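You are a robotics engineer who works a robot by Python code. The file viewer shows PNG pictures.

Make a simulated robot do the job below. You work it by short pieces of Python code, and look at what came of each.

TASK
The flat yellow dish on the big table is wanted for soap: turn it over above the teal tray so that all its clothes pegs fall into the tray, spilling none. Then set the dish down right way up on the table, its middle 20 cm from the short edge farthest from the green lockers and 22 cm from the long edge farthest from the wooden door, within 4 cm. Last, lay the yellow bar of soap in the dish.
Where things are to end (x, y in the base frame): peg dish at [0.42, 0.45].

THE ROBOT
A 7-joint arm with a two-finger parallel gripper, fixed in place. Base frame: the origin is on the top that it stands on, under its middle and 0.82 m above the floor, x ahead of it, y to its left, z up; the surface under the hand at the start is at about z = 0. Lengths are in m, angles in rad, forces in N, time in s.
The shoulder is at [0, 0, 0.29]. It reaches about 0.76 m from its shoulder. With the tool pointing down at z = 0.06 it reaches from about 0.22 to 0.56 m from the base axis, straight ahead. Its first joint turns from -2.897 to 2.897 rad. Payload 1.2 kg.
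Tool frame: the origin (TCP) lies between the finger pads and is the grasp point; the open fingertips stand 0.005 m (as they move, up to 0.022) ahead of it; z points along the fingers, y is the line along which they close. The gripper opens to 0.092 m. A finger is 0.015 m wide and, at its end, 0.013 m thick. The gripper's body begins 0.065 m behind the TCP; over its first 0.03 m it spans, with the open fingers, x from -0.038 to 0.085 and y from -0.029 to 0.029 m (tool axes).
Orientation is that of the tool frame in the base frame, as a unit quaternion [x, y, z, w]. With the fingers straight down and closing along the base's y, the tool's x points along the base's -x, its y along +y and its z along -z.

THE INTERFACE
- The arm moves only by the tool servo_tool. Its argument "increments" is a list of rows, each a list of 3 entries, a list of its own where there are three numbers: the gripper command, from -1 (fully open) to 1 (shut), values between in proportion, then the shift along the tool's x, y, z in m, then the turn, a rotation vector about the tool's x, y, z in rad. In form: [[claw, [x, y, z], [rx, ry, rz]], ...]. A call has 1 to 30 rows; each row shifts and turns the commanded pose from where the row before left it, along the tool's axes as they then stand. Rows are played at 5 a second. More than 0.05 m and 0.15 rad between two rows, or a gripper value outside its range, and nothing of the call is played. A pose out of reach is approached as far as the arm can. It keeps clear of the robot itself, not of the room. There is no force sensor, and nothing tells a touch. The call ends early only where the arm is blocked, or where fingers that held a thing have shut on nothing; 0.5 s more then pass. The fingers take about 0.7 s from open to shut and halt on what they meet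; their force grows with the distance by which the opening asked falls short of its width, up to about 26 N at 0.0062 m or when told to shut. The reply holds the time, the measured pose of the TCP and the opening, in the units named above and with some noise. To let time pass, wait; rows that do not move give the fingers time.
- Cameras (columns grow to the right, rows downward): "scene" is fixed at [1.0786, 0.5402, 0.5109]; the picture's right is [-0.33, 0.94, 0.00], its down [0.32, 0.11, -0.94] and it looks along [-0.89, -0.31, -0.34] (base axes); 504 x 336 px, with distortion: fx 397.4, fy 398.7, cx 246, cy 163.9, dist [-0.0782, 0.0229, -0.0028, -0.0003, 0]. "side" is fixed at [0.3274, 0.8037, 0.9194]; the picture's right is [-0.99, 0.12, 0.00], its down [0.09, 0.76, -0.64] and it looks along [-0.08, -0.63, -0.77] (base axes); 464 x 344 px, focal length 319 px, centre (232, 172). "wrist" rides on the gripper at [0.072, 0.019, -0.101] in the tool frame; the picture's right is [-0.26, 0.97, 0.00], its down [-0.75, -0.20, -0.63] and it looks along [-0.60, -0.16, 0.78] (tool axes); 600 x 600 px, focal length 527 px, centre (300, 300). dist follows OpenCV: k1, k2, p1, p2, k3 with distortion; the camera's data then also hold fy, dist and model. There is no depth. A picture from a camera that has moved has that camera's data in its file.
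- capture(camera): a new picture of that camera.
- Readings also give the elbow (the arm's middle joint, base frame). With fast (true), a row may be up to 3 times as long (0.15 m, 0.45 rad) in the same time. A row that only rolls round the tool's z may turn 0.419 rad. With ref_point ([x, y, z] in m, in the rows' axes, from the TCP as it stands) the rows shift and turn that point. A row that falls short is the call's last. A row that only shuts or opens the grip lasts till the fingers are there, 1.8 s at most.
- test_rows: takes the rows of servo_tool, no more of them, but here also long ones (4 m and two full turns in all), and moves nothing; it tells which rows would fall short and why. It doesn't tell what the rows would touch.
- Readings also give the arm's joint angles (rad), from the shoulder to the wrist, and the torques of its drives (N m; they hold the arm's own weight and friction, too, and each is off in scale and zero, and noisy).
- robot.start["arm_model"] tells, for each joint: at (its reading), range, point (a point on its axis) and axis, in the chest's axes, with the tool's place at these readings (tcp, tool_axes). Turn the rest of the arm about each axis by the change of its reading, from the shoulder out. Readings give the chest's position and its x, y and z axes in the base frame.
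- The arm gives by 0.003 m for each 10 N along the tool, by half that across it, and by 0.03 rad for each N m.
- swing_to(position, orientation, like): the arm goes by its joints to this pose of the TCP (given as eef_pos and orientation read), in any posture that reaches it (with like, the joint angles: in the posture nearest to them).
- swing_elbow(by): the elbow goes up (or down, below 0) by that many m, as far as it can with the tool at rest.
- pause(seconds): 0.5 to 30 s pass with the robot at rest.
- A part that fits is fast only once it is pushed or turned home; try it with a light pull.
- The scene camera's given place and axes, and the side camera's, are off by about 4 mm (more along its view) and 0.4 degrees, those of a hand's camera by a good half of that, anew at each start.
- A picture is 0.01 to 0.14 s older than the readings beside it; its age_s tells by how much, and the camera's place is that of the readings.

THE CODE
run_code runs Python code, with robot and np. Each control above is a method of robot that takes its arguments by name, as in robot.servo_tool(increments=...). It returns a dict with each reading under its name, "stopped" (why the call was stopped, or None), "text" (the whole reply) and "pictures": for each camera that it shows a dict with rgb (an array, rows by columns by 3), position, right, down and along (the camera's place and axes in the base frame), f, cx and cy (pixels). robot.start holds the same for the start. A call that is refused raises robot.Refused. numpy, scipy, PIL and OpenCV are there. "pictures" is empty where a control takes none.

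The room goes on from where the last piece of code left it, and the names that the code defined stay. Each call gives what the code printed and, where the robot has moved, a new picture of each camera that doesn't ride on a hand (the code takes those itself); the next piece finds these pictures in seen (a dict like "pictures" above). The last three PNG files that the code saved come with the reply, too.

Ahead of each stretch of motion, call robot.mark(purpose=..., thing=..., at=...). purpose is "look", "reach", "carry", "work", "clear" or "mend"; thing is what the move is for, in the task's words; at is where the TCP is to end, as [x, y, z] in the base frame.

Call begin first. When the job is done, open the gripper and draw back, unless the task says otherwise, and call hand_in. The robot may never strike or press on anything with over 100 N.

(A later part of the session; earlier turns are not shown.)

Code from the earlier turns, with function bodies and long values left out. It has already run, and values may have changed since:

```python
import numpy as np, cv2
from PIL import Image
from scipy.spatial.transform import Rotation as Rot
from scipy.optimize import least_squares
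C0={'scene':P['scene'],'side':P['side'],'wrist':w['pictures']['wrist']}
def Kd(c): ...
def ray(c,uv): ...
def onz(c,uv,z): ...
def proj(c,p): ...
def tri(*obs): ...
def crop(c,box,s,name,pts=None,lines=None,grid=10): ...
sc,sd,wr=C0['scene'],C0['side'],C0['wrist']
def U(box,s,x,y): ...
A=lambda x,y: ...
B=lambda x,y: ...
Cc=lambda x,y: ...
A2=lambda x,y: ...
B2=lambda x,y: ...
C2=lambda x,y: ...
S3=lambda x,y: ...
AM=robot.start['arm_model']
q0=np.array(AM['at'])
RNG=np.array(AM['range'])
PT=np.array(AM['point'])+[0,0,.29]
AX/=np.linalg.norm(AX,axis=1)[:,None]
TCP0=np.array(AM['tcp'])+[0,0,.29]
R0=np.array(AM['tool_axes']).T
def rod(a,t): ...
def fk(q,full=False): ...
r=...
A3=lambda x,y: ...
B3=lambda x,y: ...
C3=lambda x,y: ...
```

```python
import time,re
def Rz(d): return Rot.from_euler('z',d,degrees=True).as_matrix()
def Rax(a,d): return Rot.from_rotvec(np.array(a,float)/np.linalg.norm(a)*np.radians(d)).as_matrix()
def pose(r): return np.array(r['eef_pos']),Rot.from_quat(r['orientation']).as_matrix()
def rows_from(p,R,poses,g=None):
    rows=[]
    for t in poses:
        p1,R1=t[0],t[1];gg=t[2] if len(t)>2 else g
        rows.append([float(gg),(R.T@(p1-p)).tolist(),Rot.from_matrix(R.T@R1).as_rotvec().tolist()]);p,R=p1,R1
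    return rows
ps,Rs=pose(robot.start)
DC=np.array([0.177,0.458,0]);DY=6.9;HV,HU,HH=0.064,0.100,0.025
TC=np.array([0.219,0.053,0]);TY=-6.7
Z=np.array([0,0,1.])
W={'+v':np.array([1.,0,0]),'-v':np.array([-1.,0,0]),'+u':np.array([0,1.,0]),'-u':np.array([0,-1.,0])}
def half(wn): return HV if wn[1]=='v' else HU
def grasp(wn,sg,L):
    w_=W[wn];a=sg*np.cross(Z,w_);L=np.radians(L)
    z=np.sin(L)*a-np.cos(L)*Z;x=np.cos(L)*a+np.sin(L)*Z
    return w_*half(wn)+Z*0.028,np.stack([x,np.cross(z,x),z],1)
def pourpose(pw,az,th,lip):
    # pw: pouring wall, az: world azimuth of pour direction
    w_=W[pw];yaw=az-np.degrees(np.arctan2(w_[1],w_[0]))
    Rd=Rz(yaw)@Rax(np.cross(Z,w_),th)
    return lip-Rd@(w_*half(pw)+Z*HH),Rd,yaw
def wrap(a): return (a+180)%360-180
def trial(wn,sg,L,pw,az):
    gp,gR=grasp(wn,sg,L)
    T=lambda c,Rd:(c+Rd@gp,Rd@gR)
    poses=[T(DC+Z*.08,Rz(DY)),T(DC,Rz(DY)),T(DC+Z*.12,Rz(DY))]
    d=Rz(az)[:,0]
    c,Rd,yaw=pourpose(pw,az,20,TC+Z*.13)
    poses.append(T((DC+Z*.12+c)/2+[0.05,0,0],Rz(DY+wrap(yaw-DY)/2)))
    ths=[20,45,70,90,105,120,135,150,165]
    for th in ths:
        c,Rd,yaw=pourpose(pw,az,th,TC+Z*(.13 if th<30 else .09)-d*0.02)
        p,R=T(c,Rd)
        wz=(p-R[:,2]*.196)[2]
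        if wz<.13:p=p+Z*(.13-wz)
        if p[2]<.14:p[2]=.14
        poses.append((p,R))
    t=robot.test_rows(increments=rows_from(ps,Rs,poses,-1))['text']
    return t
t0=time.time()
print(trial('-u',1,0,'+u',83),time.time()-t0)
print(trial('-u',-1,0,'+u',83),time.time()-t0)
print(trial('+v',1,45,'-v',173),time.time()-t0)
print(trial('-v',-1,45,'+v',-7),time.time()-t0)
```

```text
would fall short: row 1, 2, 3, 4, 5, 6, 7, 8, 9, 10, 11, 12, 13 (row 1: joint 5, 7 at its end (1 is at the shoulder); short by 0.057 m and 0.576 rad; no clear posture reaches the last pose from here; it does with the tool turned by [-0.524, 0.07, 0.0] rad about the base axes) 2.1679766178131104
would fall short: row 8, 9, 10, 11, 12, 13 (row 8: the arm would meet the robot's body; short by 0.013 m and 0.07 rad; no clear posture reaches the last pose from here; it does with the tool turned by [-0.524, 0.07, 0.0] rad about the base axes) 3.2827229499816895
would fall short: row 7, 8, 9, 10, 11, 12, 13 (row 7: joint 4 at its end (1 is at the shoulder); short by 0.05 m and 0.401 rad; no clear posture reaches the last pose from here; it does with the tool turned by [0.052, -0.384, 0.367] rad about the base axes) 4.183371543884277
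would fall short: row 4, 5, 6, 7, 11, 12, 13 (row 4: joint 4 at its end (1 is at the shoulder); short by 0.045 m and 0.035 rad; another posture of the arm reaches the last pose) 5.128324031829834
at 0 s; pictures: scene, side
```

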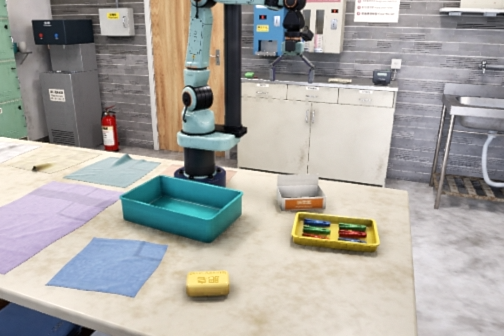

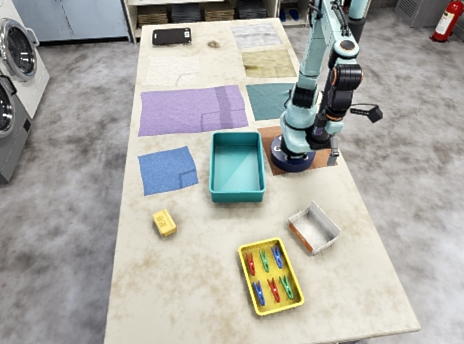

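```python
def ik(p,R,qi,it=60,null=True):
    q=qi.copy();mid=RNG.mean(1);hw=(RNG[:,1]-RNG[:,0])/2
    for k in range(it):
        pp,Rt,pts,axs=fk(q,True)
        e=np.r_[p-pp,0.2*cv2.Rodrigues(R@Rt.T)[0][:,0]]
        J=np.vstack([np.cross(axs,pp-pts).T,0.2*axs.T])
        Ji=J.T@np.linalg.inv(J@J.T+1e-5*np.eye(6))
        dq=Ji@e
        if null and k<it-6:
            s=(q-mid)/hw;g=-np.sign(s)*np.abs(s)**7/hw
            n=np.linalg.svd(J)[2][-1];dq+=n*np.clip(0.25*(n@g),-.08,.08)
        m=np.abs(dq).max()
        if m>.3:dq*=.3/m
        q=q+dq
    pp,Rt=fk(q)
    return q,np.linalg.norm(pp-p)+.2*np.linalg.norm(cv2.Rodrigues(R@Rt.T)[0])
def marg(q): return np.minimum(q-RNG[:,0],RNG[:,1]-q)
def follow(poses,q,show=True):
    out=[]
    for i,t in enumerate(poses):
        p,R=t[0],t[1]
        pa,Ra=fk(q);rv=Rot.from_matrix(R@Ra.T).as_rotvec();n=int(max(np.linalg.norm(rv)/.2,np.linalg.norm(p-pa)/.06))+1
        for s in np.arange(1,n+1)/n:
            q,e=ik(pa+(p-pa)*s,Rot.from_rotvec(rv*s).as_matrix()@Ra,q,it=16)
        pts=fk(q,True)[2];out.append(q)
        if show: print(i+1,np.round(q,2),'m %.2f j%d e %.3f'%(marg(q).min(),marg(q).argmin()+1,e),'el',np.round(pts[3],2),'wr',np.round(pts[5],2),'tcp',np.round(p,3))
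    return out
def mk(wn,sg,L,pw,az,off=0.0):
    gp,gR=grasp(wn,sg,L)
    T=lambda c,Rd:(c+Rd@gp,Rd@gR)
    poses=[T(DC+Z*.08,Rz(DY)),T(DC,Rz(DY)),T(DC+Z*.12,Rz(DY))]
    d=Rz(az)[:,0]
    c,Rd,yaw=pourpose(pw,az,20,TC+Z*.13)
    poses.append(T((DC+Z*.12+c)/2+[0.15,0,0],Rz(DY+wrap(yaw-DY)/2)))
    for th in [20,45,70,90,105,120,135,150,165]:
        c,Rd,yaw=pourpose(pw,az,th,TC+Z*(.10 if th<30 else .07)+d*(off+0.07*max(0,np.cos(np.radians(th)))))
        p,R=T(c,Rd)
        wz=(p-R[:,2]*.196)[2]
        if wz<.13:p=p+Z*(.13-wz)
        if p[2]<.14:p[2]=.14
        poses.append((p,R))
    return poses
for cfg in [('-v',-1,45,'+v',-7),('-v',-1,30,'+v',-7),('-v',1,-25,'+v',-7),('-v',1,-25,'+v',-25),('-u',-1,0,'+u',70),('-u',-1,0,'+u',-80)]:
    print(cfg);po=mk(*cfg);follow(po,q0)
    print(robot.test_rows(increments=rows_from(ps,Rs,po,-1))['text'])
```

```text
0.37 -0.06  0.13] tcp [0.342 0.038 0.294]
would fall short: row 12, 13 (row 12: joint 5, 6 at its end (1 is at the shoulder); short by 0.004 m and 0.035 rad; another posture of the arm reaches the last pose)
('-v', 1, -25, '+v', -7)
1 [-1.12  0.71  0.15  1.83 -0.1   0.21 -0.44] m 0.73 j4 e 0.000 el [0.09 0.19 0.49] wr [0.12 0.37 0.29] tcp [0.113 0.45  0.108]
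2 [-1.13  0.94  0.14  1.79 -0.1   0.03 -0.48] m 0.78 j4 e 0.000 el [0.1  0.23 0.44] wr [0.12 0.37 0.21] tcp [0.113 0.45  0.028]
3 [-1.11  0.61  0.16  1.83 -0.1   0.31 -0.42] m 0.74 j4 e 0.000 el [0.08 0.17 0.51] wr [0.12 0.37 0.33] tcp [0.113 0.45  0.148]
4 [-0.63  0.42 -0.1   2.19 -0.42  0.27 -0.86] m 0.37 j4 e 0.000 el [0.12 0.08 0.54] wr [0.25 0.18 0.33] tcp [0.25  0.26  0.152]
5 [-0.12  0.32 -0.44  2.56 -0.63  0.63 -1.41] m 0.01 j4 e 0.000 el [0.12 0.   0.56] wr [ 0.22 -0.03  0.31] tcp [0.166 0.06  0.147]
6 [ 0.03  0.59 -0.3   2.22 -0.94  1.03 -0.96] m 0.34 j4 e 0.000 el [ 0.18 -0.01  0.52] wr [ 0.29 -0.04  0.29] tcp [0.18  0.058 0.163]
7 [ 0.62  0.96  0.49  1.9  -1.09  1.45 -0.17] m 0.37 j5 e 0.000 el [ 0.21 -0.14  0.43] wr [ 0.36 -0.05  0.25] tcp [0.202 0.055 0.191]
8 [ 0.9   1.55  1.11  1.73 -0.72  1.78  0.26] m 0.23 j6 e 0.000 el [ 0.2  -0.21  0.28] wr [ 0.39 -0.05  0.2 ] tcp [0.222 0.053 0.198]
9 [ 0.89  1.8   1.29  1.55 -0.2   1.91  0.11] m 0.10 j6 e 0.000 el [ 0.2  -0.2   0.22] wr [ 0.41 -0.05  0.15] tcp [0.255 0.049 0.193]
10 [ 0.86  1.92  1.48  1.43  0.31  1.96 -0.05] m 0.05 j6 e 0.000 el [ 0.2  -0.19  0.19] wr [ 0.43 -0.06  0.13] tcp [0.285 0.045 0.219]
11 [ 0.82  2.01  1.7   1.38  0.85  1.94 -0.23] m 0.05 j2 e 0.000 el [ 0.2  -0.17  0.17] wr [ 0.43 -0.06  0.13] tcp [0.311 0.042 0.256]
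12 [ 0.77  2.    1.76  1.35  1.46  2.02 -0.65] m -0.02 j6 e 0.000 el [ 0.21 -0.16  0.17] wr [ 0.41 -0.05  0.13] tcp [0.331 0.039 0.284]
13 [ 0.78  1.82  1.46  1.51  1.66  2.43 -1.  ] m -0.42 j6 e 0.000 el [ 0.22 -0.18  0.21] wr [ 0.38 -0.05  0.13] tcp [0.342 0.038 0.302]
would fall short: row 13 (row 13: joint 2, 5 at its end (1 is at the shoulder); short by 0.022 m and 0.262 rad; no clear posture reaches the last pose from here; it does with the tool turned by [-0.052, -0.227, 0.105] rad about the base axes)
('-v', 1, -25, '+v', -25)
1 [-1.12  0.71  0.15  1.83 -0.1   0.21 -0.44] m 0.73 j4 e 0.000 el [0.09 0.19 0.49] wr [0.12 0.37 0.29] tcp [0.113 0.45  0.108]
2 [-1.13  0.94  0.14  1.79 -0.1   0.03 -0.48] m 0.78 j4 e 0.000 el [0.1  0.23 0.44] wr [0.12 0.37 0.21] tcp [0.113 0.45  0.028]
3 [-1.11  0.61  0.16  1.83 -0.1   0.31 -0.42] m 0.74 j4 e 0.000 el [0.08 0.17 0.51] wr [0.12 0.37 0.33] tcp [0.113 0.45  0.148]
4 [-0.68  0.42 -0.06  2.17 -0.33  0.22 -0.65] m 0.40 j4 e 0.000 el [0.11 0.09 0.54] wr [0.24 0.2  0.33] tcp [0.254 0.28  0.152]
5 [-0.09  0.28 -0.42  2.66 -0.65  0.44 -1.17] m -0.10 j4 e 0.000 el [ 0.11 -0.    0.56] wr [ 0.19 -0.03  0.31] tcp [0.171 0.076 0.147]
6 [ 0.1   0.55 -0.33  2.35 -0.98  0.84 -0.84] m 0.22 j4 e 0.000 el [ 0.17 -0.03  0.52] wr [ 0.26 -0.06  0.29] tcp [0.184 0.069 0.163]
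7 [ 0.63  0.85  0.29  2.05 -1.14  1.18 -0.24] m 0.32 j5 e 0.000 el [ 0.2  -0.13  0.46] wr [ 0.32 -0.09  0.25] tcp [0.204 0.06  0.191]
8 [ 0.97  1.34  0.82  1.85 -1.04  1.45  0.26] m 0.43 j5 e 0.000 el [ 0.18 -0.22  0.34] wr [ 0.35 -0.1   0.2 ] tcp [0.222 0.052 0.198]
9 [ 1.09  1.82  1.19  1.67 -0.75  1.69  0.54] m 0.24 j2 e 0.000 el [ 0.15 -0.23  0.21] wr [ 0.37 -0.11  0.15] tcp [0.252 0.038 0.193]
10 [ 1.14  2.07  1.48  1.61 -0.24  1.72  0.49] m -0.01 j2 e 0.000 el [ 0.13 -0.22  0.15] wr [ 0.38 -0.12  0.13] tcp [0.279 0.025 0.219]
11 [1.13 2.28 1.77 1.62 0.14 1.61 0.54] m -0.22 j2 e 0.000 el [ 0.12 -0.19  0.11] wr [ 0.38 -0.11  0.13] tcp [0.303 0.014 0.256]
12 [ 1.14  2.39  1.75  1.69 -0.44  1.39  1.2 ] m -0.33 j2 e 0.000 el [ 0.11 -0.17  0.08] wr [ 0.37 -0.11  0.13] tcp [0.321 0.006 0.284]
13 [ 1.13  2.09  1.28  1.75 -1.29  0.94  1.68] m -0.03 j2 e 0.000 el [ 0.13 -0.21  0.14] wr [ 0.34 -0.09  0.13] tcp [0.332 0.    0.302]
would fall short: row 5, 12, 13 (row 5: joint 4 at its end (1 is at the shoulder); short by 0.077 m and 0.157 rad; another posture of the arm reaches the last pose)
('-u', -1, 0, '+u', 70)
1 [-1.01  0.7   0.12  1.75  0.1   0.69  0.92] m 0.82 j4 e 0.000 el [0.11 0.18 0.49] wr [0.19 0.36 0.3 ] tcp [0.189 0.359 0.108]
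2 [-1.02  0.91  0.11  1.72  0.1   0.51  0.92] m 0.84 j4 e 0.000 el [0.13 0.21 0.44] wr [0.19 0.36 0.22] tcp [0.189 0.359 0.028]
3 [-1.01  0.61  0.12  1.73  0.1   0.8   0.92] m 0.84 j4 e 0.000 el [0.1  0.16 0.51] wr [0.19 0.36 0.34] tcp [0.189 0.359 0.148]
4 [-0.48  0.41 -0.21  2.05 -0.11  0.68  0.48] m 0.52 j4 e 0.000 el [0.13 0.06 0.54] wr [0.32 0.11 0.35] tcp [0.319 0.108 0.158]
5 [-0.49  0.07 -0.4   2.59  0.35  0.61  0.26] m -0.03 j4 e 0.000 el [0.05 0.01 0.58] wr [0.2  0.   0.36] tcp [ 0.178 -0.061  0.171]
6 [-0.75  0.29 -0.22  2.38  0.8   0.97  0.3 ] m 0.19 j4 e 0.000 el [0.09 0.07 0.56] wr [0.24 0.1  0.35] tcp [ 0.188 -0.031  0.214]
7 [-1.28  0.77 -0.71  2.07  1.17  1.3  -0.21] m 0.30 j5 e 0.000 el [0.08 0.2  0.48] wr [0.27 0.19 0.33] tcp [0.205 0.014 0.259]
8 [-1.53  1.53 -1.29  1.85  1.    1.62 -0.72] m 0.39 j6 e 0.000 el [0.04 0.29 0.29] wr [0.29 0.24 0.27] tcp [0.22  0.056 0.27 ]
9 [-1.55  1.97 -1.64  1.66  0.4   1.83 -0.57] m 0.09 j2 e 0.000 el [0.04 0.27 0.18] wr [0.3  0.28 0.21] tcp [0.238 0.104 0.262]
10 [-1.5   2.04 -1.68  1.42 -0.24  1.97 -0.01] m 0.02 j2 e 0.000 el [0.05 0.26 0.16] wr [0.31 0.31 0.14] tcp [0.254 0.149 0.242]
11 [-1.43  2.06 -1.82  1.27 -0.76  2.06  0.34] m -0.05 j6 e 0.000 el [0.07 0.25 0.16] wr [0.32 0.32 0.13] tcp [0.268 0.188 0.269]
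12 [-1.35  2.13 -2.03  1.22 -1.23  2.07  0.59] m -0.07 j2 e 0.000 el [0.08 0.24 0.15] wr [0.31 0.31 0.13] tcp [0.279 0.217 0.3  ]
13 [-1.35  2.09 -1.93  1.3  -1.6   2.32  1.03] m -0.31 j6 e 0.000 el [0.08 0.25 0.16] wr [0.3  0.28 0.13] tcp [0.285 0.235 0.319]
would fall short: row 5, 8, 9, 10, 11, 12, 13 (row 5: joint 4 at its end (1 is at the shoulder); short by 0.012 m and 0.017 rad; no clear posture reaches the last pose from here)
('-u', -1, 0, '+u', -80)
1 [-1.01  0.7   0.12  1.75  0.1   0.69  0.92] m 0.82 j4 e 0.000 el [0.11 0.18 0.49] wr [0.19 0.36 0.3 ] tcp [0.189 0.359 0.108]
2 [-1.02  0.91  0.11  1.72  0.1   0.51  0.92] m 0.84 j4 e 0.000 el [0.13 0.21 0.44] wr [0.19 0.36 0.22] tcp [0.189 0.359 0.028]
3 [-1.01  0.61  0.12  1.73  0.1   0.8   0.92] m 0.84 j4 e 0.000 el [0.1  0.16 0.51] wr [0.19 0.36 0.34] tcp [0.189 0.359 0.148]
4 [-0.66  0.53  0.33  1.86  0.23  0.76  2.21] m 0.71 j4 e 0.000 el [0.13 0.11 0.53] wr [0.24 0.29 0.35] tcp [0.24  0.291 0.158]
5 [ 0.28  0.21  0.75  2.46 -0.21  0.42  3.52] m -0.52 j7 e 0.000 el [ 0.08 -0.    0.57] wr [0.21 0.11 0.36] tcp [0.198 0.172 0.171]
6 [ 0.67  0.25  0.58  2.49 -0.74  0.53  3.24] m -0.23 j7 e 0.000 el [ 0.09 -0.05  0.56] wr [0.23 0.   0.35] tcp [0.203 0.141 0.214]
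7 [ 1.02  0.54  0.6   2.38 -1.05  0.8   3.2 ] m -0.20 j7 e 0.000 el [ 0.1  -0.14  0.53] wr [ 0.24 -0.09  0.33] tcp [0.212 0.094 0.259]
8 [ 1.32  1.01  0.85  2.25 -0.98  1.    3.27] m -0.26 j7 e 0.000 el [ 0.08 -0.24  0.43] wr [ 0.25 -0.14  0.27] tcp [0.22 0.05 0.27]
9 [ 1.6   1.62  1.22  2.09 -0.48  1.27  3.27] m -0.27 j7 e 0.000 el [ 0.02 -0.29  0.27] wr [ 0.26 -0.19  0.21] tcp [ 0.228 -0.001  0.262]
10 [1.7  2.11 1.48 1.91 0.17 1.49 3.04] m -0.05 j2 e 0.000 el [-0.   -0.25  0.14] wr [ 0.27 -0.22  0.14] tcp [ 0.237 -0.048  0.242]
11 [1.67 2.46 1.84 1.84 0.48 1.5  3.14] m -0.40 j2 e 0.000 el [ 0.01 -0.19  0.07] wr [ 0.27 -0.22  0.13] tcp [ 0.244 -0.088  0.269]
12 [ 1.63  2.65  1.91  1.88 -0.08  1.37  3.76] m -0.76 j7 e 0.000 el [ 0.02 -0.15  0.04] wr [ 0.27 -0.22  0.13] tcp [ 0.249 -0.119  0.3  ]
13 [ 1.64  2.54  1.61  1.94 -0.86  1.11  4.2 ] m -1.19 j7 e 0.000 el [ 0.02 -0.17  0.05] wr [ 0.26 -0.19  0.13] tcp [ 0.253 -0.138  0.319]
would fall short: row 5, 6, 7, 10, 11, 12, 13 (row 5: joint 5, 7 at its end (1 is at the shoulder); short by 0.033 m and 0.401 rad; no clear posture reaches the last pose from here; it does with the tool turned by [-0.052, 0.244, -0.07] rad about the base axes)
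at 0 s; pictures: scene, side
```

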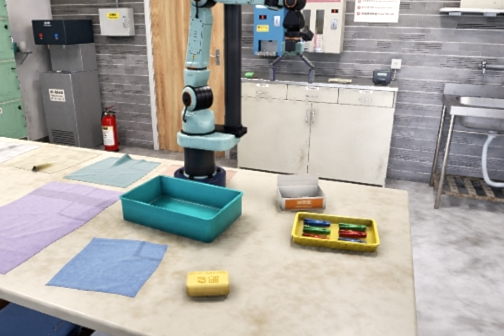

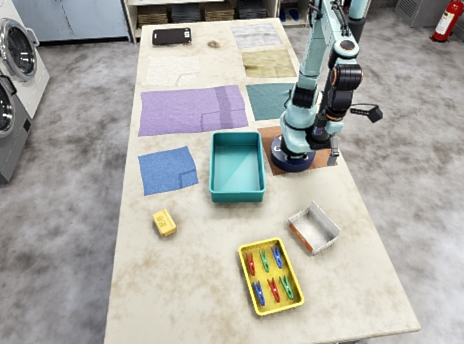

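```python
for cfg in [('-v',-1,45,'+v',-7),('-v',-1,35,'+v',-7),('-v',1,-30,'+v',-7)]:
    print(cfg);po=mk(*cfg);follow(po,q0)
    print(robot.test_rows(increments=rows_from(ps,Rs,po,-1))['text'])
```

```text
('-v', -1, 45, '+v', -7)
1 [-0.87  0.76  0.32  2.05 -0.24 -0.29  2.49] m 0.51 j7 e 0.000 el [0.13 0.18 0.48] wr [0.13 0.31 0.25] tcp [0.113 0.45  0.108]
2 [-0.85  1.04  0.34  1.97 -0.24 -0.43  2.35] m 0.60 j4 e 0.000 el [0.17 0.21 0.41] wr [0.13 0.31 0.17] tcp [0.113 0.45  0.028]
3 [-0.76  0.66  0.48  2.07 -0.15 -0.19  2.52] m 0.48 j7 e 0.000 el [0.13 0.15 0.5 ] wr [0.13 0.31 0.29] tcp [0.113 0.45  0.148]
4 [-0.13  0.53  0.24  2.32 -0.61  0.01  1.99] m 0.24 j4 e 0.000 el [0.17 0.03 0.52] wr [0.25 0.12 0.29] tcp [0.25  0.26  0.152]
5 [ 0.48  0.49 -0.11  2.58 -0.76  0.6   1.52] m -0.02 j4 e 0.000 el [ 0.14 -0.08  0.53] wr [ 0.2  -0.08  0.28] tcp [0.166 0.06  0.147]
6 [ 0.51  0.66  0.02  2.31 -0.9   0.92  2.07] m 0.25 j4 e 0.000 el [ 0.18 -0.1   0.5 ] wr [ 0.26 -0.09  0.26] tcp [0.18  0.058 0.163]
7 [ 0.82  0.94  0.49  2.06 -0.97  1.23  2.76] m 0.24 j7 e 0.000 el [ 0.18 -0.17  0.44] wr [ 0.31 -0.1   0.24] tcp [0.202 0.055 0.191]
8 [ 1.1   1.4   1.03  1.92 -0.4   1.46  2.97] m 0.03 j7 e 0.000 el [ 0.15 -0.25  0.32] wr [ 0.34 -0.1   0.2 ] tcp [0.222 0.053 0.198]
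9 [1.1  1.7  1.3  1.73 0.33 1.59 2.75] m 0.25 j7 e 0.000 el [ 0.16 -0.24  0.24] wr [ 0.37 -0.11  0.16] tcp [0.255 0.049 0.193]
10 [1.02 1.84 1.45 1.54 0.86 1.68 2.56] m 0.22 j2 e 0.000 el [ 0.17 -0.22  0.21] wr [ 0.39 -0.11  0.13] tcp [0.285 0.045 0.199]
11 [0.97 2.01 1.72 1.44 1.28 1.64 2.58] m 0.05 j2 e 0.000 el [ 0.17 -0.2   0.17] wr [ 0.39 -0.11  0.13] tcp [0.311 0.042 0.228]
12 [0.94 2.34 2.15 1.51 1.2  1.36 3.21] m -0.29 j2 e 0.000 el [ 0.15 -0.16  0.1 ] wr [ 0.38 -0.11  0.13] tcp [0.331 0.039 0.25 ]
13 [0.96 2.55 2.31 1.67 0.97 1.14 3.76] m -0.76 j7 e 0.000 el [ 0.12 -0.13  0.06] wr [ 0.36 -0.1   0.13] tcp [0.342 0.038 0.264]
would fall short: row 5, 12, 13 (row 5: joint 4 at its end (1 is at the shoulder); short by 0.076 m and 0.122 rad; another posture of the arm reaches the last pose)
('-v', -1, 35, '+v', -7)
1 [-0.91  0.74  0.37  1.96 -0.07 -0.05  2.59] m 0.42 j7 e 0.000 el [0.12 0.18 0.49] wr [0.13 0.34 0.27] tcp [0.113 0.45  0.108]
2 [-0.88  1.    0.41  1.9  -0.03 -0.21  2.47] m 0.53 j7 e 0.000 el [0.16 0.21 0.42] wr [0.13 0.34 0.19] tcp [0.113 0.45  0.028]
3 [-0.74  0.67  0.61  1.96  0.06  0.06  2.57] m 0.43 j7 e 0.000 el [0.14 0.15 0.5 ] wr [0.13 0.34 0.31] tcp [0.113 0.45  0.148]
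4 [-0.08  0.48  0.45  2.27 -0.34  0.13  2.13] m 0.30 j4 e 0.000 el [0.16 0.03 0.53] wr [0.25 0.15 0.31] tcp [0.25  0.26  0.152]
5 [ 0.51  0.38  0.11  2.58 -0.56  0.6   1.63] m -0.01 j4 e 0.000 el [ 0.12 -0.06  0.55] wr [ 0.21 -0.06  0.3 ] tcp [0.166 0.06  0.147]
6 [ 0.52  0.61  0.18  2.28 -0.71  1.    2.09] m 0.29 j4 e 0.000 el [ 0.17 -0.09  0.51] wr [ 0.28 -0.07  0.28] tcp [0.18  0.058 0.163]
7 [ 0.81  0.97  0.63  1.99 -0.81  1.37  2.75] m 0.25 j7 e 0.000 el [ 0.19 -0.17  0.43] wr [ 0.34 -0.07  0.25] tcp [0.202 0.055 0.191]
8 [ 1.01  1.43  1.1   1.84 -0.15  1.61  2.8 ] m 0.20 j7 e 0.000 el [ 0.18 -0.23  0.32] wr [ 0.37 -0.08  0.2 ] tcp [0.222 0.053 0.198]
9 [0.95 1.63 1.23 1.62 0.42 1.77 2.56] m 0.24 j6 e 0.000 el [ 0.19 -0.22  0.26] wr [ 0.39 -0.08  0.15] tcp [0.255 0.049 0.193]
10 [0.88 1.73 1.33 1.46 0.78 1.91 2.47] m 0.10 j6 e 0.000 el [ 0.2  -0.2   0.24] wr [ 0.41 -0.08  0.13] tcp [0.285 0.045 0.21 ]
11 [0.87 1.87 1.54 1.39 1.13 1.93 2.51] m 0.08 j6 e 0.000 el [ 0.2  -0.19  0.2 ] wr [ 0.41 -0.08  0.13] tcp [0.311 0.042 0.244]
12 [0.82 1.83 1.5  1.38 1.53 2.12 2.24] m -0.11 j6 e 0.000 el [ 0.21 -0.18  0.21] wr [ 0.4  -0.08  0.13] tcp [0.331 0.039 0.269]
13 [0.82 1.71 1.31 1.52 1.67 2.44 2.07] m -0.44 j6 e 0.000 el [ 0.22 -0.19  0.24] wr [ 0.37 -0.08  0.13] tcp [0.342 0.038 0.285]
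would fall short: row 5, 12, 13 (row 5: joint 4 at its end (1 is at the shoulder); short by 0.034 m and 0.052 rad; another posture of the arm reaches the last pose)
('-v', 1, -30, '+v', -7)
1 [-1.08  0.71  0.16  1.9  -0.14  0.08 -0.47] m 0.67 j4 e 0.000 el [0.09 0.19 0.49] wr [0.13 0.35 0.28] tcp [0.113 0.45  0.108]
2 [-1.09  0.94  0.15  1.85 -0.14 -0.1  -0.52] m 0.72 j4 e 0.000 el [0.11 0.23 0.44] wr [0.13 0.35 0.2 ] tcp [0.113 0.45  0.028]
3 [-1.07  0.6   0.18  1.9  -0.14  0.18 -0.44] m 0.67 j4 e 0.000 el [0.09 0.17 0.51] wr [0.13 0.35 0.32] tcp [0.113 0.45  0.148]
4 [-0.57  0.43 -0.09  2.23 -0.51  0.19 -0.91] m 0.33 j4 e 0.000 el [0.13 0.08 0.54] wr [0.25 0.16 0.32] tcp [0.25  0.26  0.152]
5 [-0.04  0.36 -0.45  2.57 -0.7   0.62 -1.47] m -0.00 j4 e 0.000 el [ 0.13 -0.01  0.55] wr [ 0.21 -0.04  0.31] tcp [0.166 0.06  0.147]
6 [ 0.1   0.6  -0.29  2.24 -0.98  0.99 -0.98] m 0.32 j4 e 0.000 el [ 0.19 -0.03  0.51] wr [ 0.29 -0.05  0.28] tcp [0.18  0.058 0.163]
7 [ 0.65  0.95  0.46  1.93 -1.1   1.39 -0.21] m 0.36 j5 e 0.000 el [ 0.21 -0.14  0.44] wr [ 0.35 -0.06  0.25] tcp [0.202 0.055 0.191]
8 [ 0.93  1.52  1.05  1.76 -0.85  1.7   0.33] m 0.30 j6 e 0.000 el [ 0.19 -0.22  0.29] wr [ 0.38 -0.07  0.2 ] tcp [0.222 0.053 0.198]
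9 [ 0.95  1.82  1.29  1.58 -0.34  1.84  0.26] m 0.16 j6 e 0.000 el [ 0.19 -0.21  0.21] wr [ 0.41 -0.07  0.15] tcp [0.255 0.049 0.193]
10 [0.93 1.96 1.49 1.48 0.19 1.87 0.11] m 0.10 j2 e 0.000 el [ 0.18 -0.2   0.18] wr [ 0.42 -0.07  0.13] tcp [0.285 0.045 0.215]
11 [ 0.89  2.06  1.74  1.42  0.79  1.82 -0.1 ] m -0.00 j2 e 0.000 el [ 0.19 -0.18  0.16] wr [ 0.42 -0.07  0.13] tcp [0.311 0.042 0.25 ]
12 [ 0.78  2.11  1.94  1.34  1.61  1.82 -0.62] m -0.14 j5 e 0.000 el [ 0.2  -0.16  0.15] wr [ 0.4  -0.07  0.13] tcp [0.331 0.039 0.277]
13 [ 0.8   1.77  1.38  1.52  1.67  2.44 -1.04] m -0.43 j6 e 0.000 el [ 0.22 -0.18  0.23] wr [ 0.37 -0.06  0.13] tcp [0.342 0.038 0.294]
would fall short: row 12, 13 (row 12: joint 2, 5 at its end (1 is at the shoulder); short by 0.005 m and 0.035 rad; another posture of the arm reaches the last pose)
at 0 s; pictures: scene, side
```

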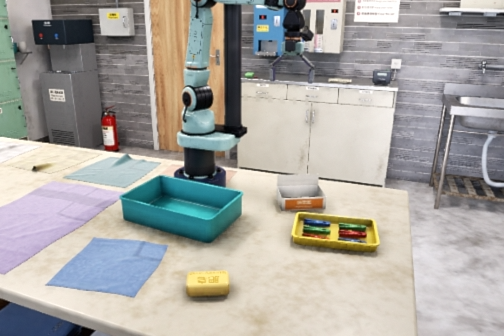

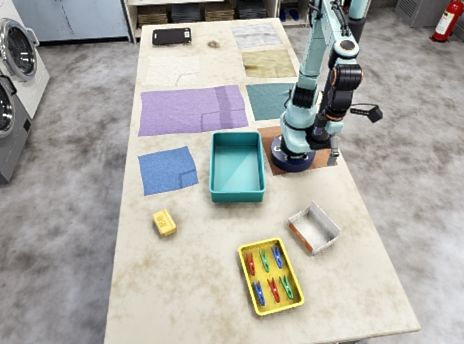

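```python
from scipy.interpolate import CubicSpline, PchipInterpolator
from scipy.spatial.transform import RotationSpline, Slerp
def G(wd): return float(np.clip(1-2*wd/0.092,-1,1))
def resample(Pp,RR,gg,vs=.04,ws=.13,ramp=2.5):
    # dense poses -> rows with eased ends
    dp=np.linalg.norm(np.diff(Pp,axis=0),axis=1);dr=(RR[:-1].inv()*RR[1:]).magnitude()
    vs=np.broadcast_to(vs,dp.shape);ws=np.broadcast_to(ws,dp.shape)
    s=np.r_[0,np.cumsum(((dp/vs)**4+(dr/ws)**4)**.25+1e-9)]
    n=int(np.ceil(s[-1]+ramp*.8));k=np.arange(n)+.5
    v=np.minimum(1,np.minimum(k+.3,n-k+.3)/ramp);c=np.cumsum(v);c=np.minimum(c/c[-1]*s[-1],s[-1])
    sl=Slerp(s,RR)
    return [(np.array([np.interp(x,s,Pp[:,i]) for i in range(3)]),sl(x).as_matrix(),float(np.interp(x,s,gg))) for x in c]
def dense(keys,N=400):
    Pp=np.array([k[0] for k in keys]);RR=Rot.from_matrix([k[1] for k in keys]);g=[k[2] for k in keys]
    d=np.hypot(np.linalg.norm(np.diff(Pp,axis=0),axis=1)/.04,(RR[:-1].inv()*RR[1:]).magnitude()/.13)
    t=np.r_[0,np.cumsum(d+1e-6)];tt=np.linspace(0,t[-1],N)
    ref=RR[len(keys)//2];rv=(RR*ref.inv()).as_rotvec()
    return PchipInterpolator(t,Pp)(tt),Rot.from_rotvec(PchipInterpolator(t,rv)(tt))*ref,np.interp(tt,t,g)
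def path(keys,**kw): return resample(*dense(keys),**kw)
CMD=[TCP0*0+ps,Rs,-1.0];LOG=[]
def test(poses):
    return robot.test_rows(increments=rows_from(CMD[0],CMD[1],poses))['text']
def play(poses):
    global CMD,last
    assert len(poses)<=30,len(poses)
    last=robot.servo_tool(increments=rows_from(CMD[0],CMD[1],poses))
    p,R=pose(last);LOG.append(last)
    print(last['text']);print('err',p-poses[-1][0],Rot.from_matrix(R@poses[-1][1].T).as_rotvec())
    CMD=[poses[-1][0],poses[-1][1],poses[-1][2]] if last['stopped'] is None else [p,R,poses[-1][2]]
    return last
def cap(n): return robot.capture(camera=n)['pictures'][n]
gp,gR=grasp('-v',1,-25)
RG=Rz(DY)@gR;PG=DC+Rz(DY)@gp
pre=PG-RG[:,2]*0.06
po=path([tuple(CMD),(pre-RG[:,2]*.05,RG,G(.03)),(pre,RG,G(.028))])
print(len(po),pre,test(po));_=follow(po[::3],q0)
```

```text
19 [0.1165 0.4251 0.0824] every row is in reach
1 [-1.11  0.01  0.3   1.75  0.03  1.37  1.35] m 0.63 j6 e 0.000 el [0.01 0.03 0.58] wr [0.05 0.3  0.56] tcp [0.049 0.3   0.363]
2 [-1.1  -0.04  0.29  1.82  0.08  1.26  0.94] m 0.75 j4 e 0.000 el [0.   0.02 0.58] wr [0.06 0.28 0.55] tcp [0.066 0.302 0.359]
3 [-1.05 -0.06  0.26  1.92  0.01  1.08  0.58] m 0.65 j4 e 0.000 el [-0.    0.01  0.58] wr [0.07 0.27 0.53] tcp [0.083 0.309 0.343]
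4 [-1.01 -0.03  0.22  2.02 -0.09  0.85  0.21] m 0.54 j4 e 0.000 el [0.   0.02 0.58] wr [0.09 0.26 0.5 ] tcp [0.098 0.323 0.311]
5 [-0.98  0.12  0.19  2.11 -0.15  0.55 -0.19] m 0.46 j4 e 0.000 el [0.03 0.06 0.57] wr [0.11 0.27 0.43] tcp [0.112 0.349 0.252]
6 [-1.    0.47  0.18  2.07 -0.14  0.23 -0.47] m 0.50 j4 e 0.000 el [0.08 0.14 0.53] wr [0.13 0.31 0.33] tcp [0.119 0.392 0.154]
7 [-1.06  0.74  0.18  1.94 -0.09  0.09 -0.5 ] m 0.63 j4 e 0.000 el [0.1  0.19 0.48] wr [0.13 0.34 0.26] tcp [0.117 0.425 0.082]
at 0 s; pictures: scene, side
```

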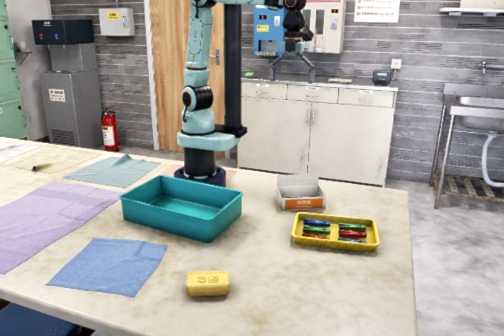

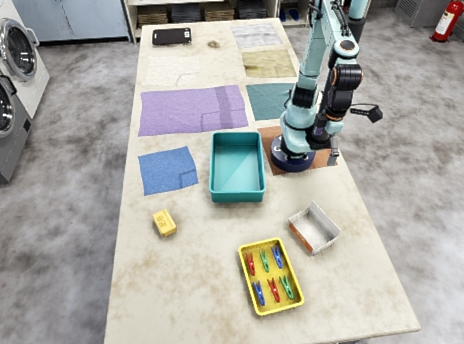

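```python
CMD=[np.array([0.047,0.300,0.3632]),np.diag([-1.,1,-1]),-1.0]
po=path([tuple(CMD),(pre-RG[:,2]*.05,RG,G(.028)),(pre,RG,G(.028))])
robot.mark(purpose='reach',thing='yellow peg dish',at=PG.tolist())
play(po)
w1=cap('wrist');Image.fromarray(w1['rgb']).resize((1200,1200),Image.BICUBIC).save('wrist.png')
```

```text
time_s: 6.4
eef_pos: [0.1172, 0.4246, 0.083]
orientation: [0.73, -0.647, -0.164, -0.144]
gripper_width: 0.0275
joint angles: [-0.562, 0.991, 0.97, 1.927, 0.511, 0.044, -0.752]
joint torques: [0.06, -6.57, 2.65, -1.54, -0.5, -0.33, -0.04]
elbow: [0.1987, 0.1547, 0.4373]
joints allow a turn about the tool's z of: [4.014, -2.443]
chest position: [0.0004, -0.0004, 0.2908]
chest axes: [[1.0, 0.0, 0.0], [0.0, 1.0, 0.0], [0.0, 0.0, 1.0]]
err [ 0.0007 -0.0005  0.0006] [0.0036 0.0024 0.0004]
at 6 s; pictures: scene, side, wrist.png
```

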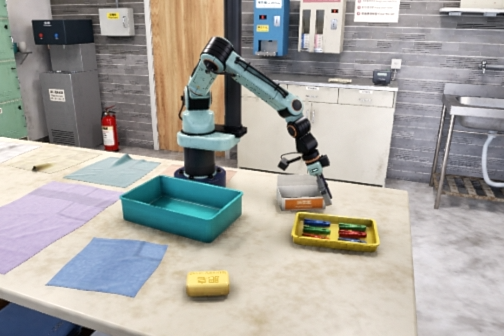

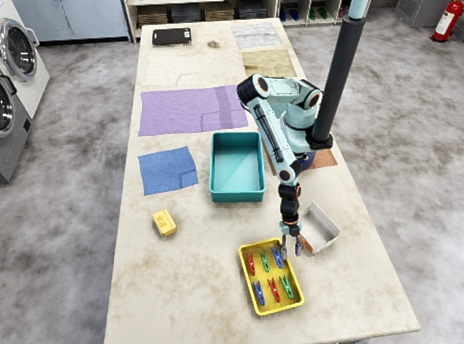

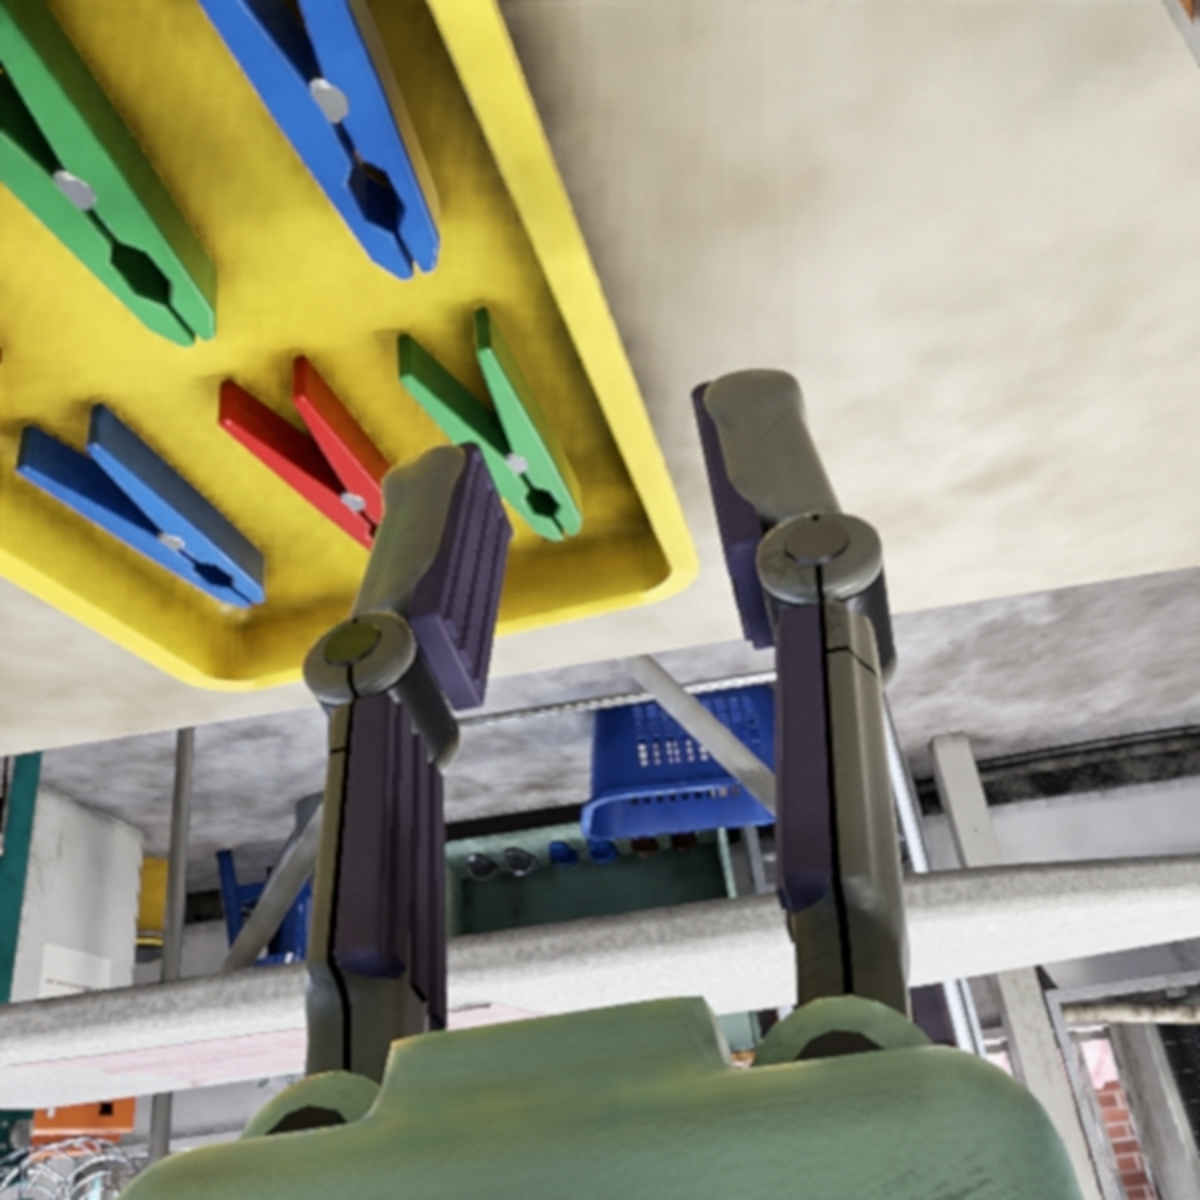

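```python
H=lambda x,y:np.array([x/2-.5,y/2-.5])
p1,R1=pose(last)
def totool(c,uv,p,R,y):
    o,r=ray(c,uv);o=R.T@(o-p);r=R.T@r;return o+r*(y-o[1])/r[1]
print('pads now')
for u in [(477,446),(513,530),(438,622),(483,706)]: print(totool(w1,H(*u),p1,R1,-.01375))
for u in [(693,390),(745,642)]: print(totool(w1,H(*u),p1,R1,.01375))
print('pads open')
for u in [(328,442),(408,570),(165,775),(272,893)]: print(totool(wr,C2(*u),ps,Rs,-.046))
print(totool(wr,Cc(507,780),ps,Rs,.046))
toD=lambda p:Rz(DY).T@(p-DC)
feat=[('blue spring',(353,362),(329,100)),('green spring',(397,537),(75,190)),('green2 spring',(815,196),(517,463)),('red2',(825,375),(353,502)),('blue2',(831,564),(172,541)),
('blue nose',(519,304),(416,273)),('green nose',(555,485),(197,343)),('g2 tail a',(623,243),(484,346)),('g2 tail b',(638,316),(406,376)),('r2 tail a',(643,413),(301,394)),('r2 tail b',(657,480),(226,421))]
for n,a,b in feat:
    p,e=tri((wr,Cc(*a)),(w1,H(*b)));print(n,p,toD(p),e)
crop(w1,(170,0,380,330),4,'a.png',grid=20)
crop(w1,(0,180,360,360),4,'b.png',grid=20)
```

```text
pads now
[ 0.0083 -0.0138  0.0212]
[-0.0066 -0.0138  0.0226]
[ 0.0097 -0.0138 -0.0168]
[-0.0041 -0.0138 -0.0155]
[-0.0124  0.0137  0.0621]
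[-0.0434  0.0138  0.0312]
pads open
[ 0.0106 -0.046  -0.    ]
[-0.0036 -0.046  -0.0001]
[ 0.0112 -0.046  -0.0351]
[-0.0018 -0.046  -0.0347]
[0.0087 0.046  0.0043]
blue spring [0.1445 0.4109 0.0092] [-0.038  -0.0428  0.0092] [array([0.2, 0.6]), array([ 1.7, -1.2])]
green spring [0.1846 0.4166 0.0109] [ 0.0026 -0.042   0.0109] [array([-0. ,  0.9]), array([ 2.8, -0.8])]
green2 spring [0.1354 0.502  0.0115] [-0.036   0.0487  0.0115] [array([0.2, 0.8]), array([ 1.3, -0.8])]
red2 [0.1726 0.5055 0.0122] [0.0013 0.0476 0.0122] [array([0.1, 1.3]), array([ 2.2, -1. ])]
blue2 [0.2155 0.5085 0.0127] [0.0443 0.0455 0.0127] [array([-0.2,  1.1]), array([ 2.3, -0.8])]
blue nose [0.1415 0.4447 0.01  ] [-0.0369 -0.0089  0.01  ] [array([0.2, 0.7]), array([ 1.6, -1. ])]
green nose [0.1819 0.4503 0.0117] [ 0.0039 -0.0082  0.0117] [array([0. , 1.3]), array([ 3. , -1.1])]
g2 tail a [0.1346 0.4654 0.0101] [-0.0412  0.0124  0.0101] [array([0.2, 0.4]), array([ 0.9, -0.6])]
g2 tail b [0.1499 0.4678 0.0118] [-0.0258  0.013   0.0118] [array([0.2, 0.9]), array([ 1.9, -1. ])]
r2 tail a [0.1708 0.469  0.0109] [-0.0048  0.0117  0.0109] [array([0.1, 0.7]), array([ 1.6, -0.7])]
r2 tail b [0.1862 0.4715 0.0123] [0.0108 0.0123 0.0123] [array([-0. ,  1.2]), array([ 2.6, -1. ])]
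at 6 s; pictures: a.png, b.png
```

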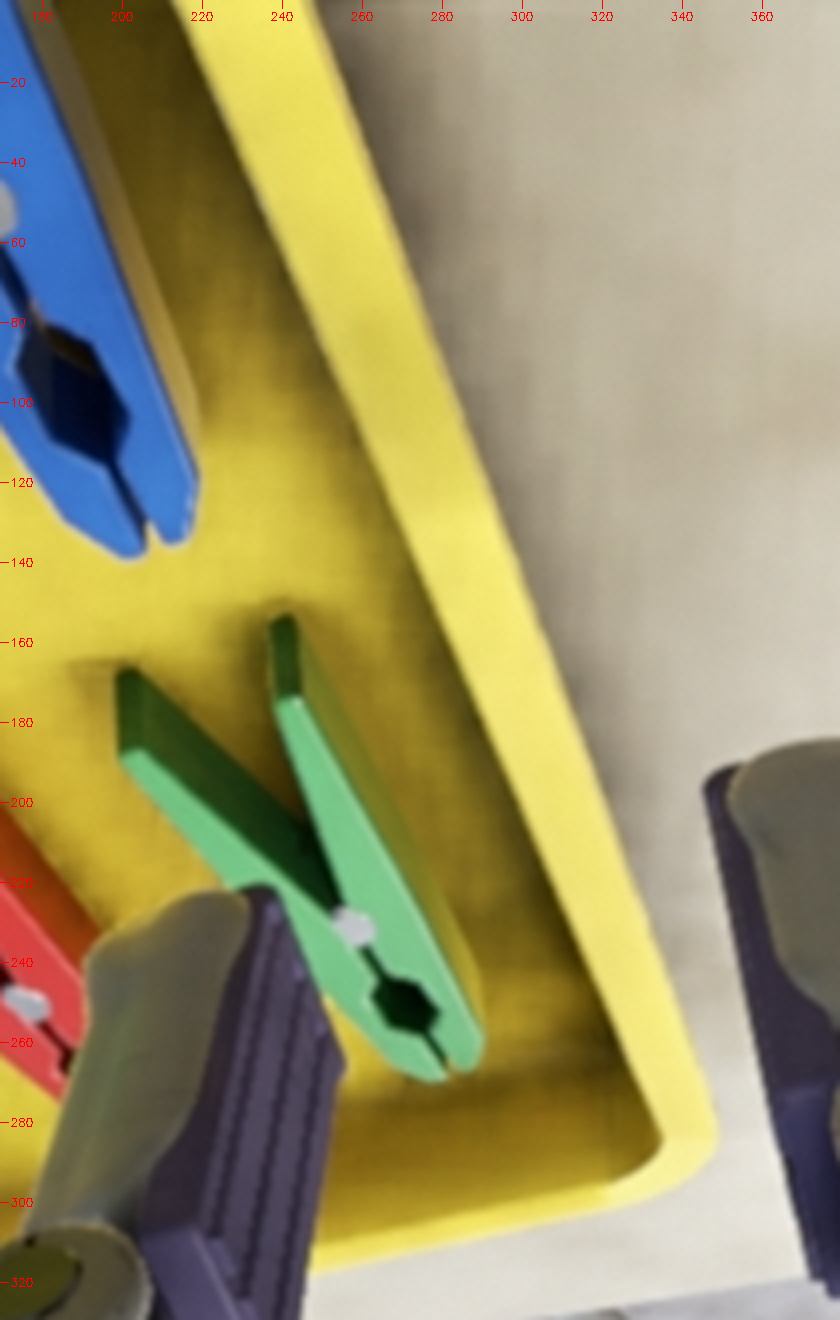

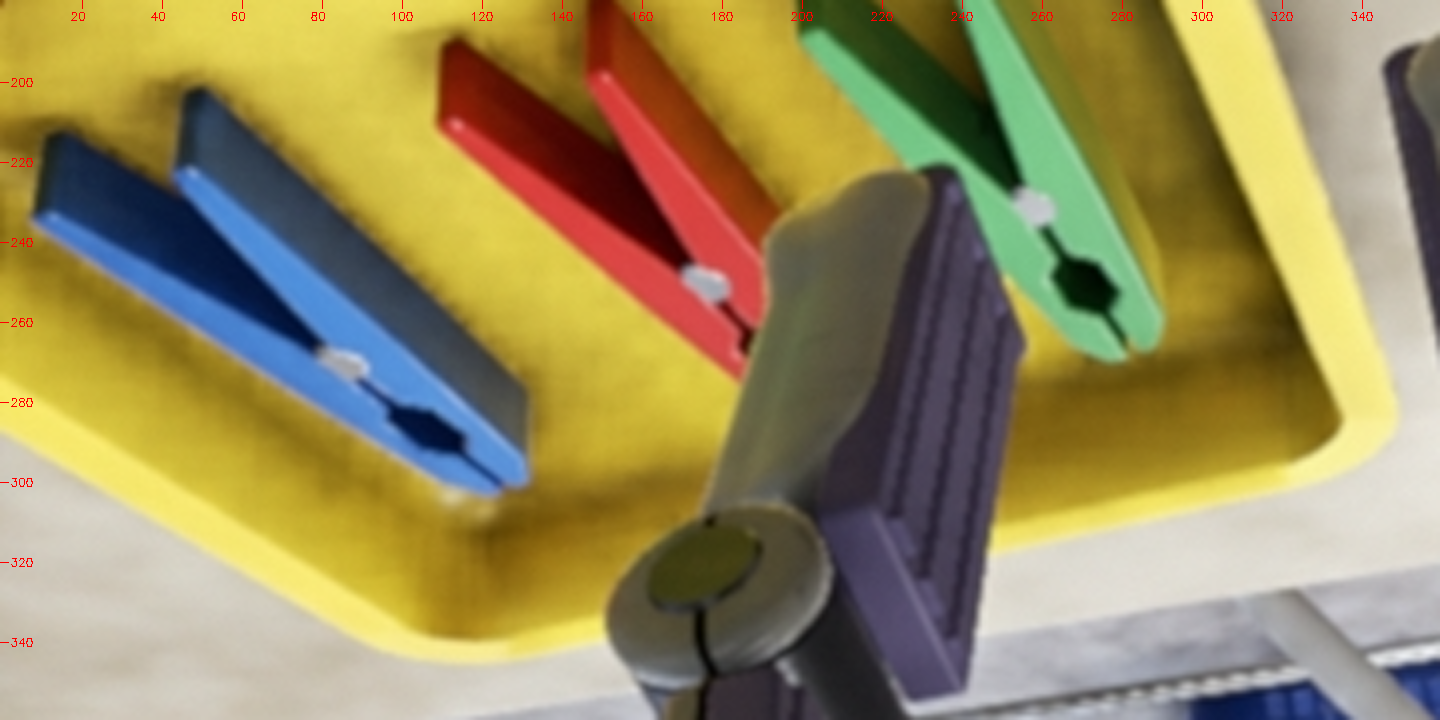

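```python
SH={'sc':(sc,'scene',None),'sd':(sd,'side',None),'w0':(wr,'wrist',(ps,Rs)),'w1':(w1,'wrist',(p1,R1))}
OBS={}
for n,a,b in feat: OBS[n]=[('w0',Cc(*a)),('w1',H(*b))]
for n,b in [('blue spring',(424,497)),('green spring',(322,524)),('green2 spring',(499,736)),('red2',(400,759)),('blue2',(281,783))]: OBS[n].append(('sd',B(*b)))
OBS['red spring']=[('sd',B(212,551)),('w0',Cc(431,705))]
OBS['box']=[('sc',A(115,305)),('sd',B(507,190)),('w0',np.array([310,67.]))]
OBS['t1']=[('sc',A2(1055,218)),('sd',B2(992,568)),('w0',C2(650,157))]
OBS['t2']=[('sc',A2(795,432)),('sd',B2(565,572)),('w0',C2(775,613))]
OBS['t3']=[('sc',A2(87,255)),('sd',B2(585,102)),('w0',C2(20,700))]
OBS['t4']=[('sc',A2(400,82)),('sd',B2(953,100))]
OBS['c1']=[('sc',S3(404,892)),('sd',B2(34,607)),('w0',np.array([275.5,435]))]
OBS['c2']=[('sc',S3(504,736)),('sd',B2(468,505))]
OBS['c3']=[('sc',S3(279,713)),('sd',B2(377,207))]
OBS['c4']=[('sc',S3(137,855)),('sd',S3(414,468)),('w0',np.array([161,470.]))]
OBS['tab']=[('sc',S3(1222,572)),('sd',S3(1262,988))]
for n,a,b,c in [('sA',(428,318),(315,295),(455,590)),('sB',(622,313),(362,385),(598,510)),('s1',(215,395),(210,240),(340,708)),('s2',(835,365),(365,525),(825,450)),('s3',(820,170),(565,420),(640,270)),('s4',(230,195),(400,150),(145,530))]:
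    OBS[n]=[('sc',A3(*a)),('sd',B3(*b)),('w0',C3(*c))]
ZP={'c1':(.002,.002),'c2':(.002,.002),'c3':(.002,.002),'c4':(.002,.002),'tab':(0,.002)}
SAMEZ=[['blue spring','green spring','green2 spring','red2','blue2','red spring'],['blue nose','green nose','g2 tail a','g2 tail b','r2 tail a','r2 tail b'],['t1','t2','t3','t4']]
SYM=[('w1',H(352,641),H(817,545))]  # hinge caps
def adj(c,d):
    M=np.stack([c['right'],c['down'],c['along']],1);M2=M@Rot.from_rotvec(d[3:]).as_matrix()
    o=dict(c);o.update(position=c['position']+M@d[:3],right=M2[:,0],down=M2[:,1],along=M2[:,2]);return o
def bundle():
    global CAL,CAM,PTS
    names=list(OBS);ws=[k for k in SH if SH[k][1]=='wrist'];ci={'scene':0,'side':1,'wrist':2}
    X0=np.concatenate([tri(*[(SH[s][0],u) for s,u in OBS[n]])[0] for n in names]);n0=18+6*len(ws)
    def cams(x): return {k:adj(v[0],x[6*ci[v[1]]:6*ci[v[1]]+6]+(x[18+6*ws.index(k):24+6*ws.index(k)] if k in ws else 0)) for k,v in SH.items()}
    def f(x):
        cs=cams(x);r=[x[:12]/np.tile([.003,.003,.006,.005,.005,.005],2),x[12:18]/[.002,.002,.003,.003,.003,.003],x[18:n0]/np.tile([.0005]*3+[.002]*3,len(ws))]
        pts=dict(zip(names,x[n0+3:].reshape(-1,3)))
        for n in names:
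            for s,u in OBS[n]: r.append((proj(cs[s],pts[n])[0]-u)/(.7 if s in ws else .4))
        for n,(z,sg) in ZP.items(): r.append([(pts[n][2]-z)/sg])
        for g in SAMEZ:
            z=np.array([pts[n][2] for n in g]);r.append((z-z.mean())/.0004)
        h=x[n0:n0+3];s,a,b=SYM[0];p,R=SH[s][2];cc=adj(SH[s][0],x[12:18])
        r.append((proj(cc,p+R@(h*[1,-1,1]))[0]-a)/.7);r.append((proj(cc,p+R@h)[0]-b)/.7);r.append([(h[0]-.01)/.002])
        r.append((proj(cc,p+R@[.0072,-.0139,.0215])[0]-H(477,446))/2);r.append((proj(cc,p+R@[-.0072,-.0139,.0215])[0]-H(513,530))/2);r.append((proj(cc,p+R@[.0072,.0139,.0215])[0]-H(693,390))/2)
        return np.concatenate(r)
    s=least_squares(f,np.r_[np.zeros(n0),.01,.025,-.02,X0],loss='soft_l1',x_scale=.002)
    x=s.x;CAL={k:x[6*i:6*i+6] for k,i in ci.items()};CAM=cams(x);PTS=dict(zip(names,x[n0+3:].reshape(-1,3)))
    print('cost',s.cost,len(s.fun),CAL,x[18:n0+3],s.fun[-11:])
bundle()
for n,p in PTS.items(): print(n,p,toD(p))
```

```text
cost 22.011011042054466 208 {'scene': array([-0.0004,  0.002 , -0.0075, -0.003 , -0.0005, -0.0059]), 'side': array([-0.0002,  0.001 ,  0.0022, -0.002 , -0.0043, -0.0041]), 'wrist': array([-0.0005,  0.0008,  0.0017, -0.0011,  0.    ,  0.0009])} [ 0.0001 -0.      0.     -0.0002  0.0001  0.0009  0.0001  0.     -0.0001  0.      0.0001  0.0006  0.0076  0.0245 -0.0159] [ 0.0807  1.4379 -0.2547 -1.1942 -1.1862  0.9445 -0.6844  0.4986  0.0655 -1.3893  0.7528]
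blue spring [0.1439 0.4087 0.0153] [-0.0388 -0.045   0.0153]
green spring [0.1835 0.4151 0.0154] [ 0.0013 -0.0434  0.0154]
green2 spring [0.1359 0.4995 0.0151] [-0.0359  0.0461  0.0151]
red2 [0.1727 0.5034 0.0153] [0.0012 0.0455 0.0153]
blue2 [0.2153 0.5068 0.0153] [0.0438 0.0438 0.0153]
blue nose [0.1414 0.4423 0.015 ] [-0.0372 -0.0114  0.015 ]
green nose [0.1817 0.4489 0.0152] [ 0.0035 -0.0096  0.0152]
g2 tail a [0.1347 0.4624 0.0149] [-0.0415  0.0095  0.0149]
g2 tail b [0.1502 0.4661 0.0152] [-0.0257  0.0113  0.0152]
r2 tail a [0.1703 0.4666 0.015 ] [-0.0057  0.0093  0.015 ]
r2 tail b [0.1862 0.47   0.0152] [0.0105 0.0108 0.0152]
red spring [0.2262 0.4198 0.0153] [ 0.0443 -0.0438  0.0153]
box [0.088  0.2966 0.0386] [-0.1077 -0.1495  0.0386]
t1 [0.153  0.1994 0.0705] [-0.0549 -0.2539  0.0705]
t2 [0.3257 0.1797 0.0704] [ 0.1142 -0.2942  0.0704]
t3 [ 0.2943 -0.0948  0.0704] [ 0.05   -0.5629  0.0704]
t4 [ 0.1211 -0.0771  0.0704] [-0.1198 -0.5245  0.0704]
c1 [0.5605 0.1237 0.0023] [ 0.3406 -0.3779  0.0023]
c2 [0.3676 0.0881 0.0024] [ 0.1447 -0.3901  0.0024]
c3 [ 0.4036 -0.1064  0.0021] [ 0.1571 -0.5875  0.0021]
c4 [ 0.5964 -0.0697  0.0025] [ 0.3529 -0.5743  0.0025]
tab [-0.1936  0.6458 -0.0008] [-0.3454  0.2309 -0.0008]
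sA [0.4979 0.2416 0.0315] [ 0.2926 -0.2534  0.0315]
sB [0.4879 0.2627 0.031 ] [ 0.2852 -0.2313  0.031 ]
s1 [0.5192 0.2229 0.0296] [ 0.3115 -0.2746  0.0296]
s2 [0.4868 0.2914 0.0292] [ 0.2876 -0.2026  0.0292]
s3 [0.4488 0.2743 0.0291] [ 0.2477 -0.215   0.0291]
s4 [0.4807 0.2057 0.0287] [ 0.2712 -0.287   0.0287]
at 6 s; pictures: none, as the robot has not moved
```

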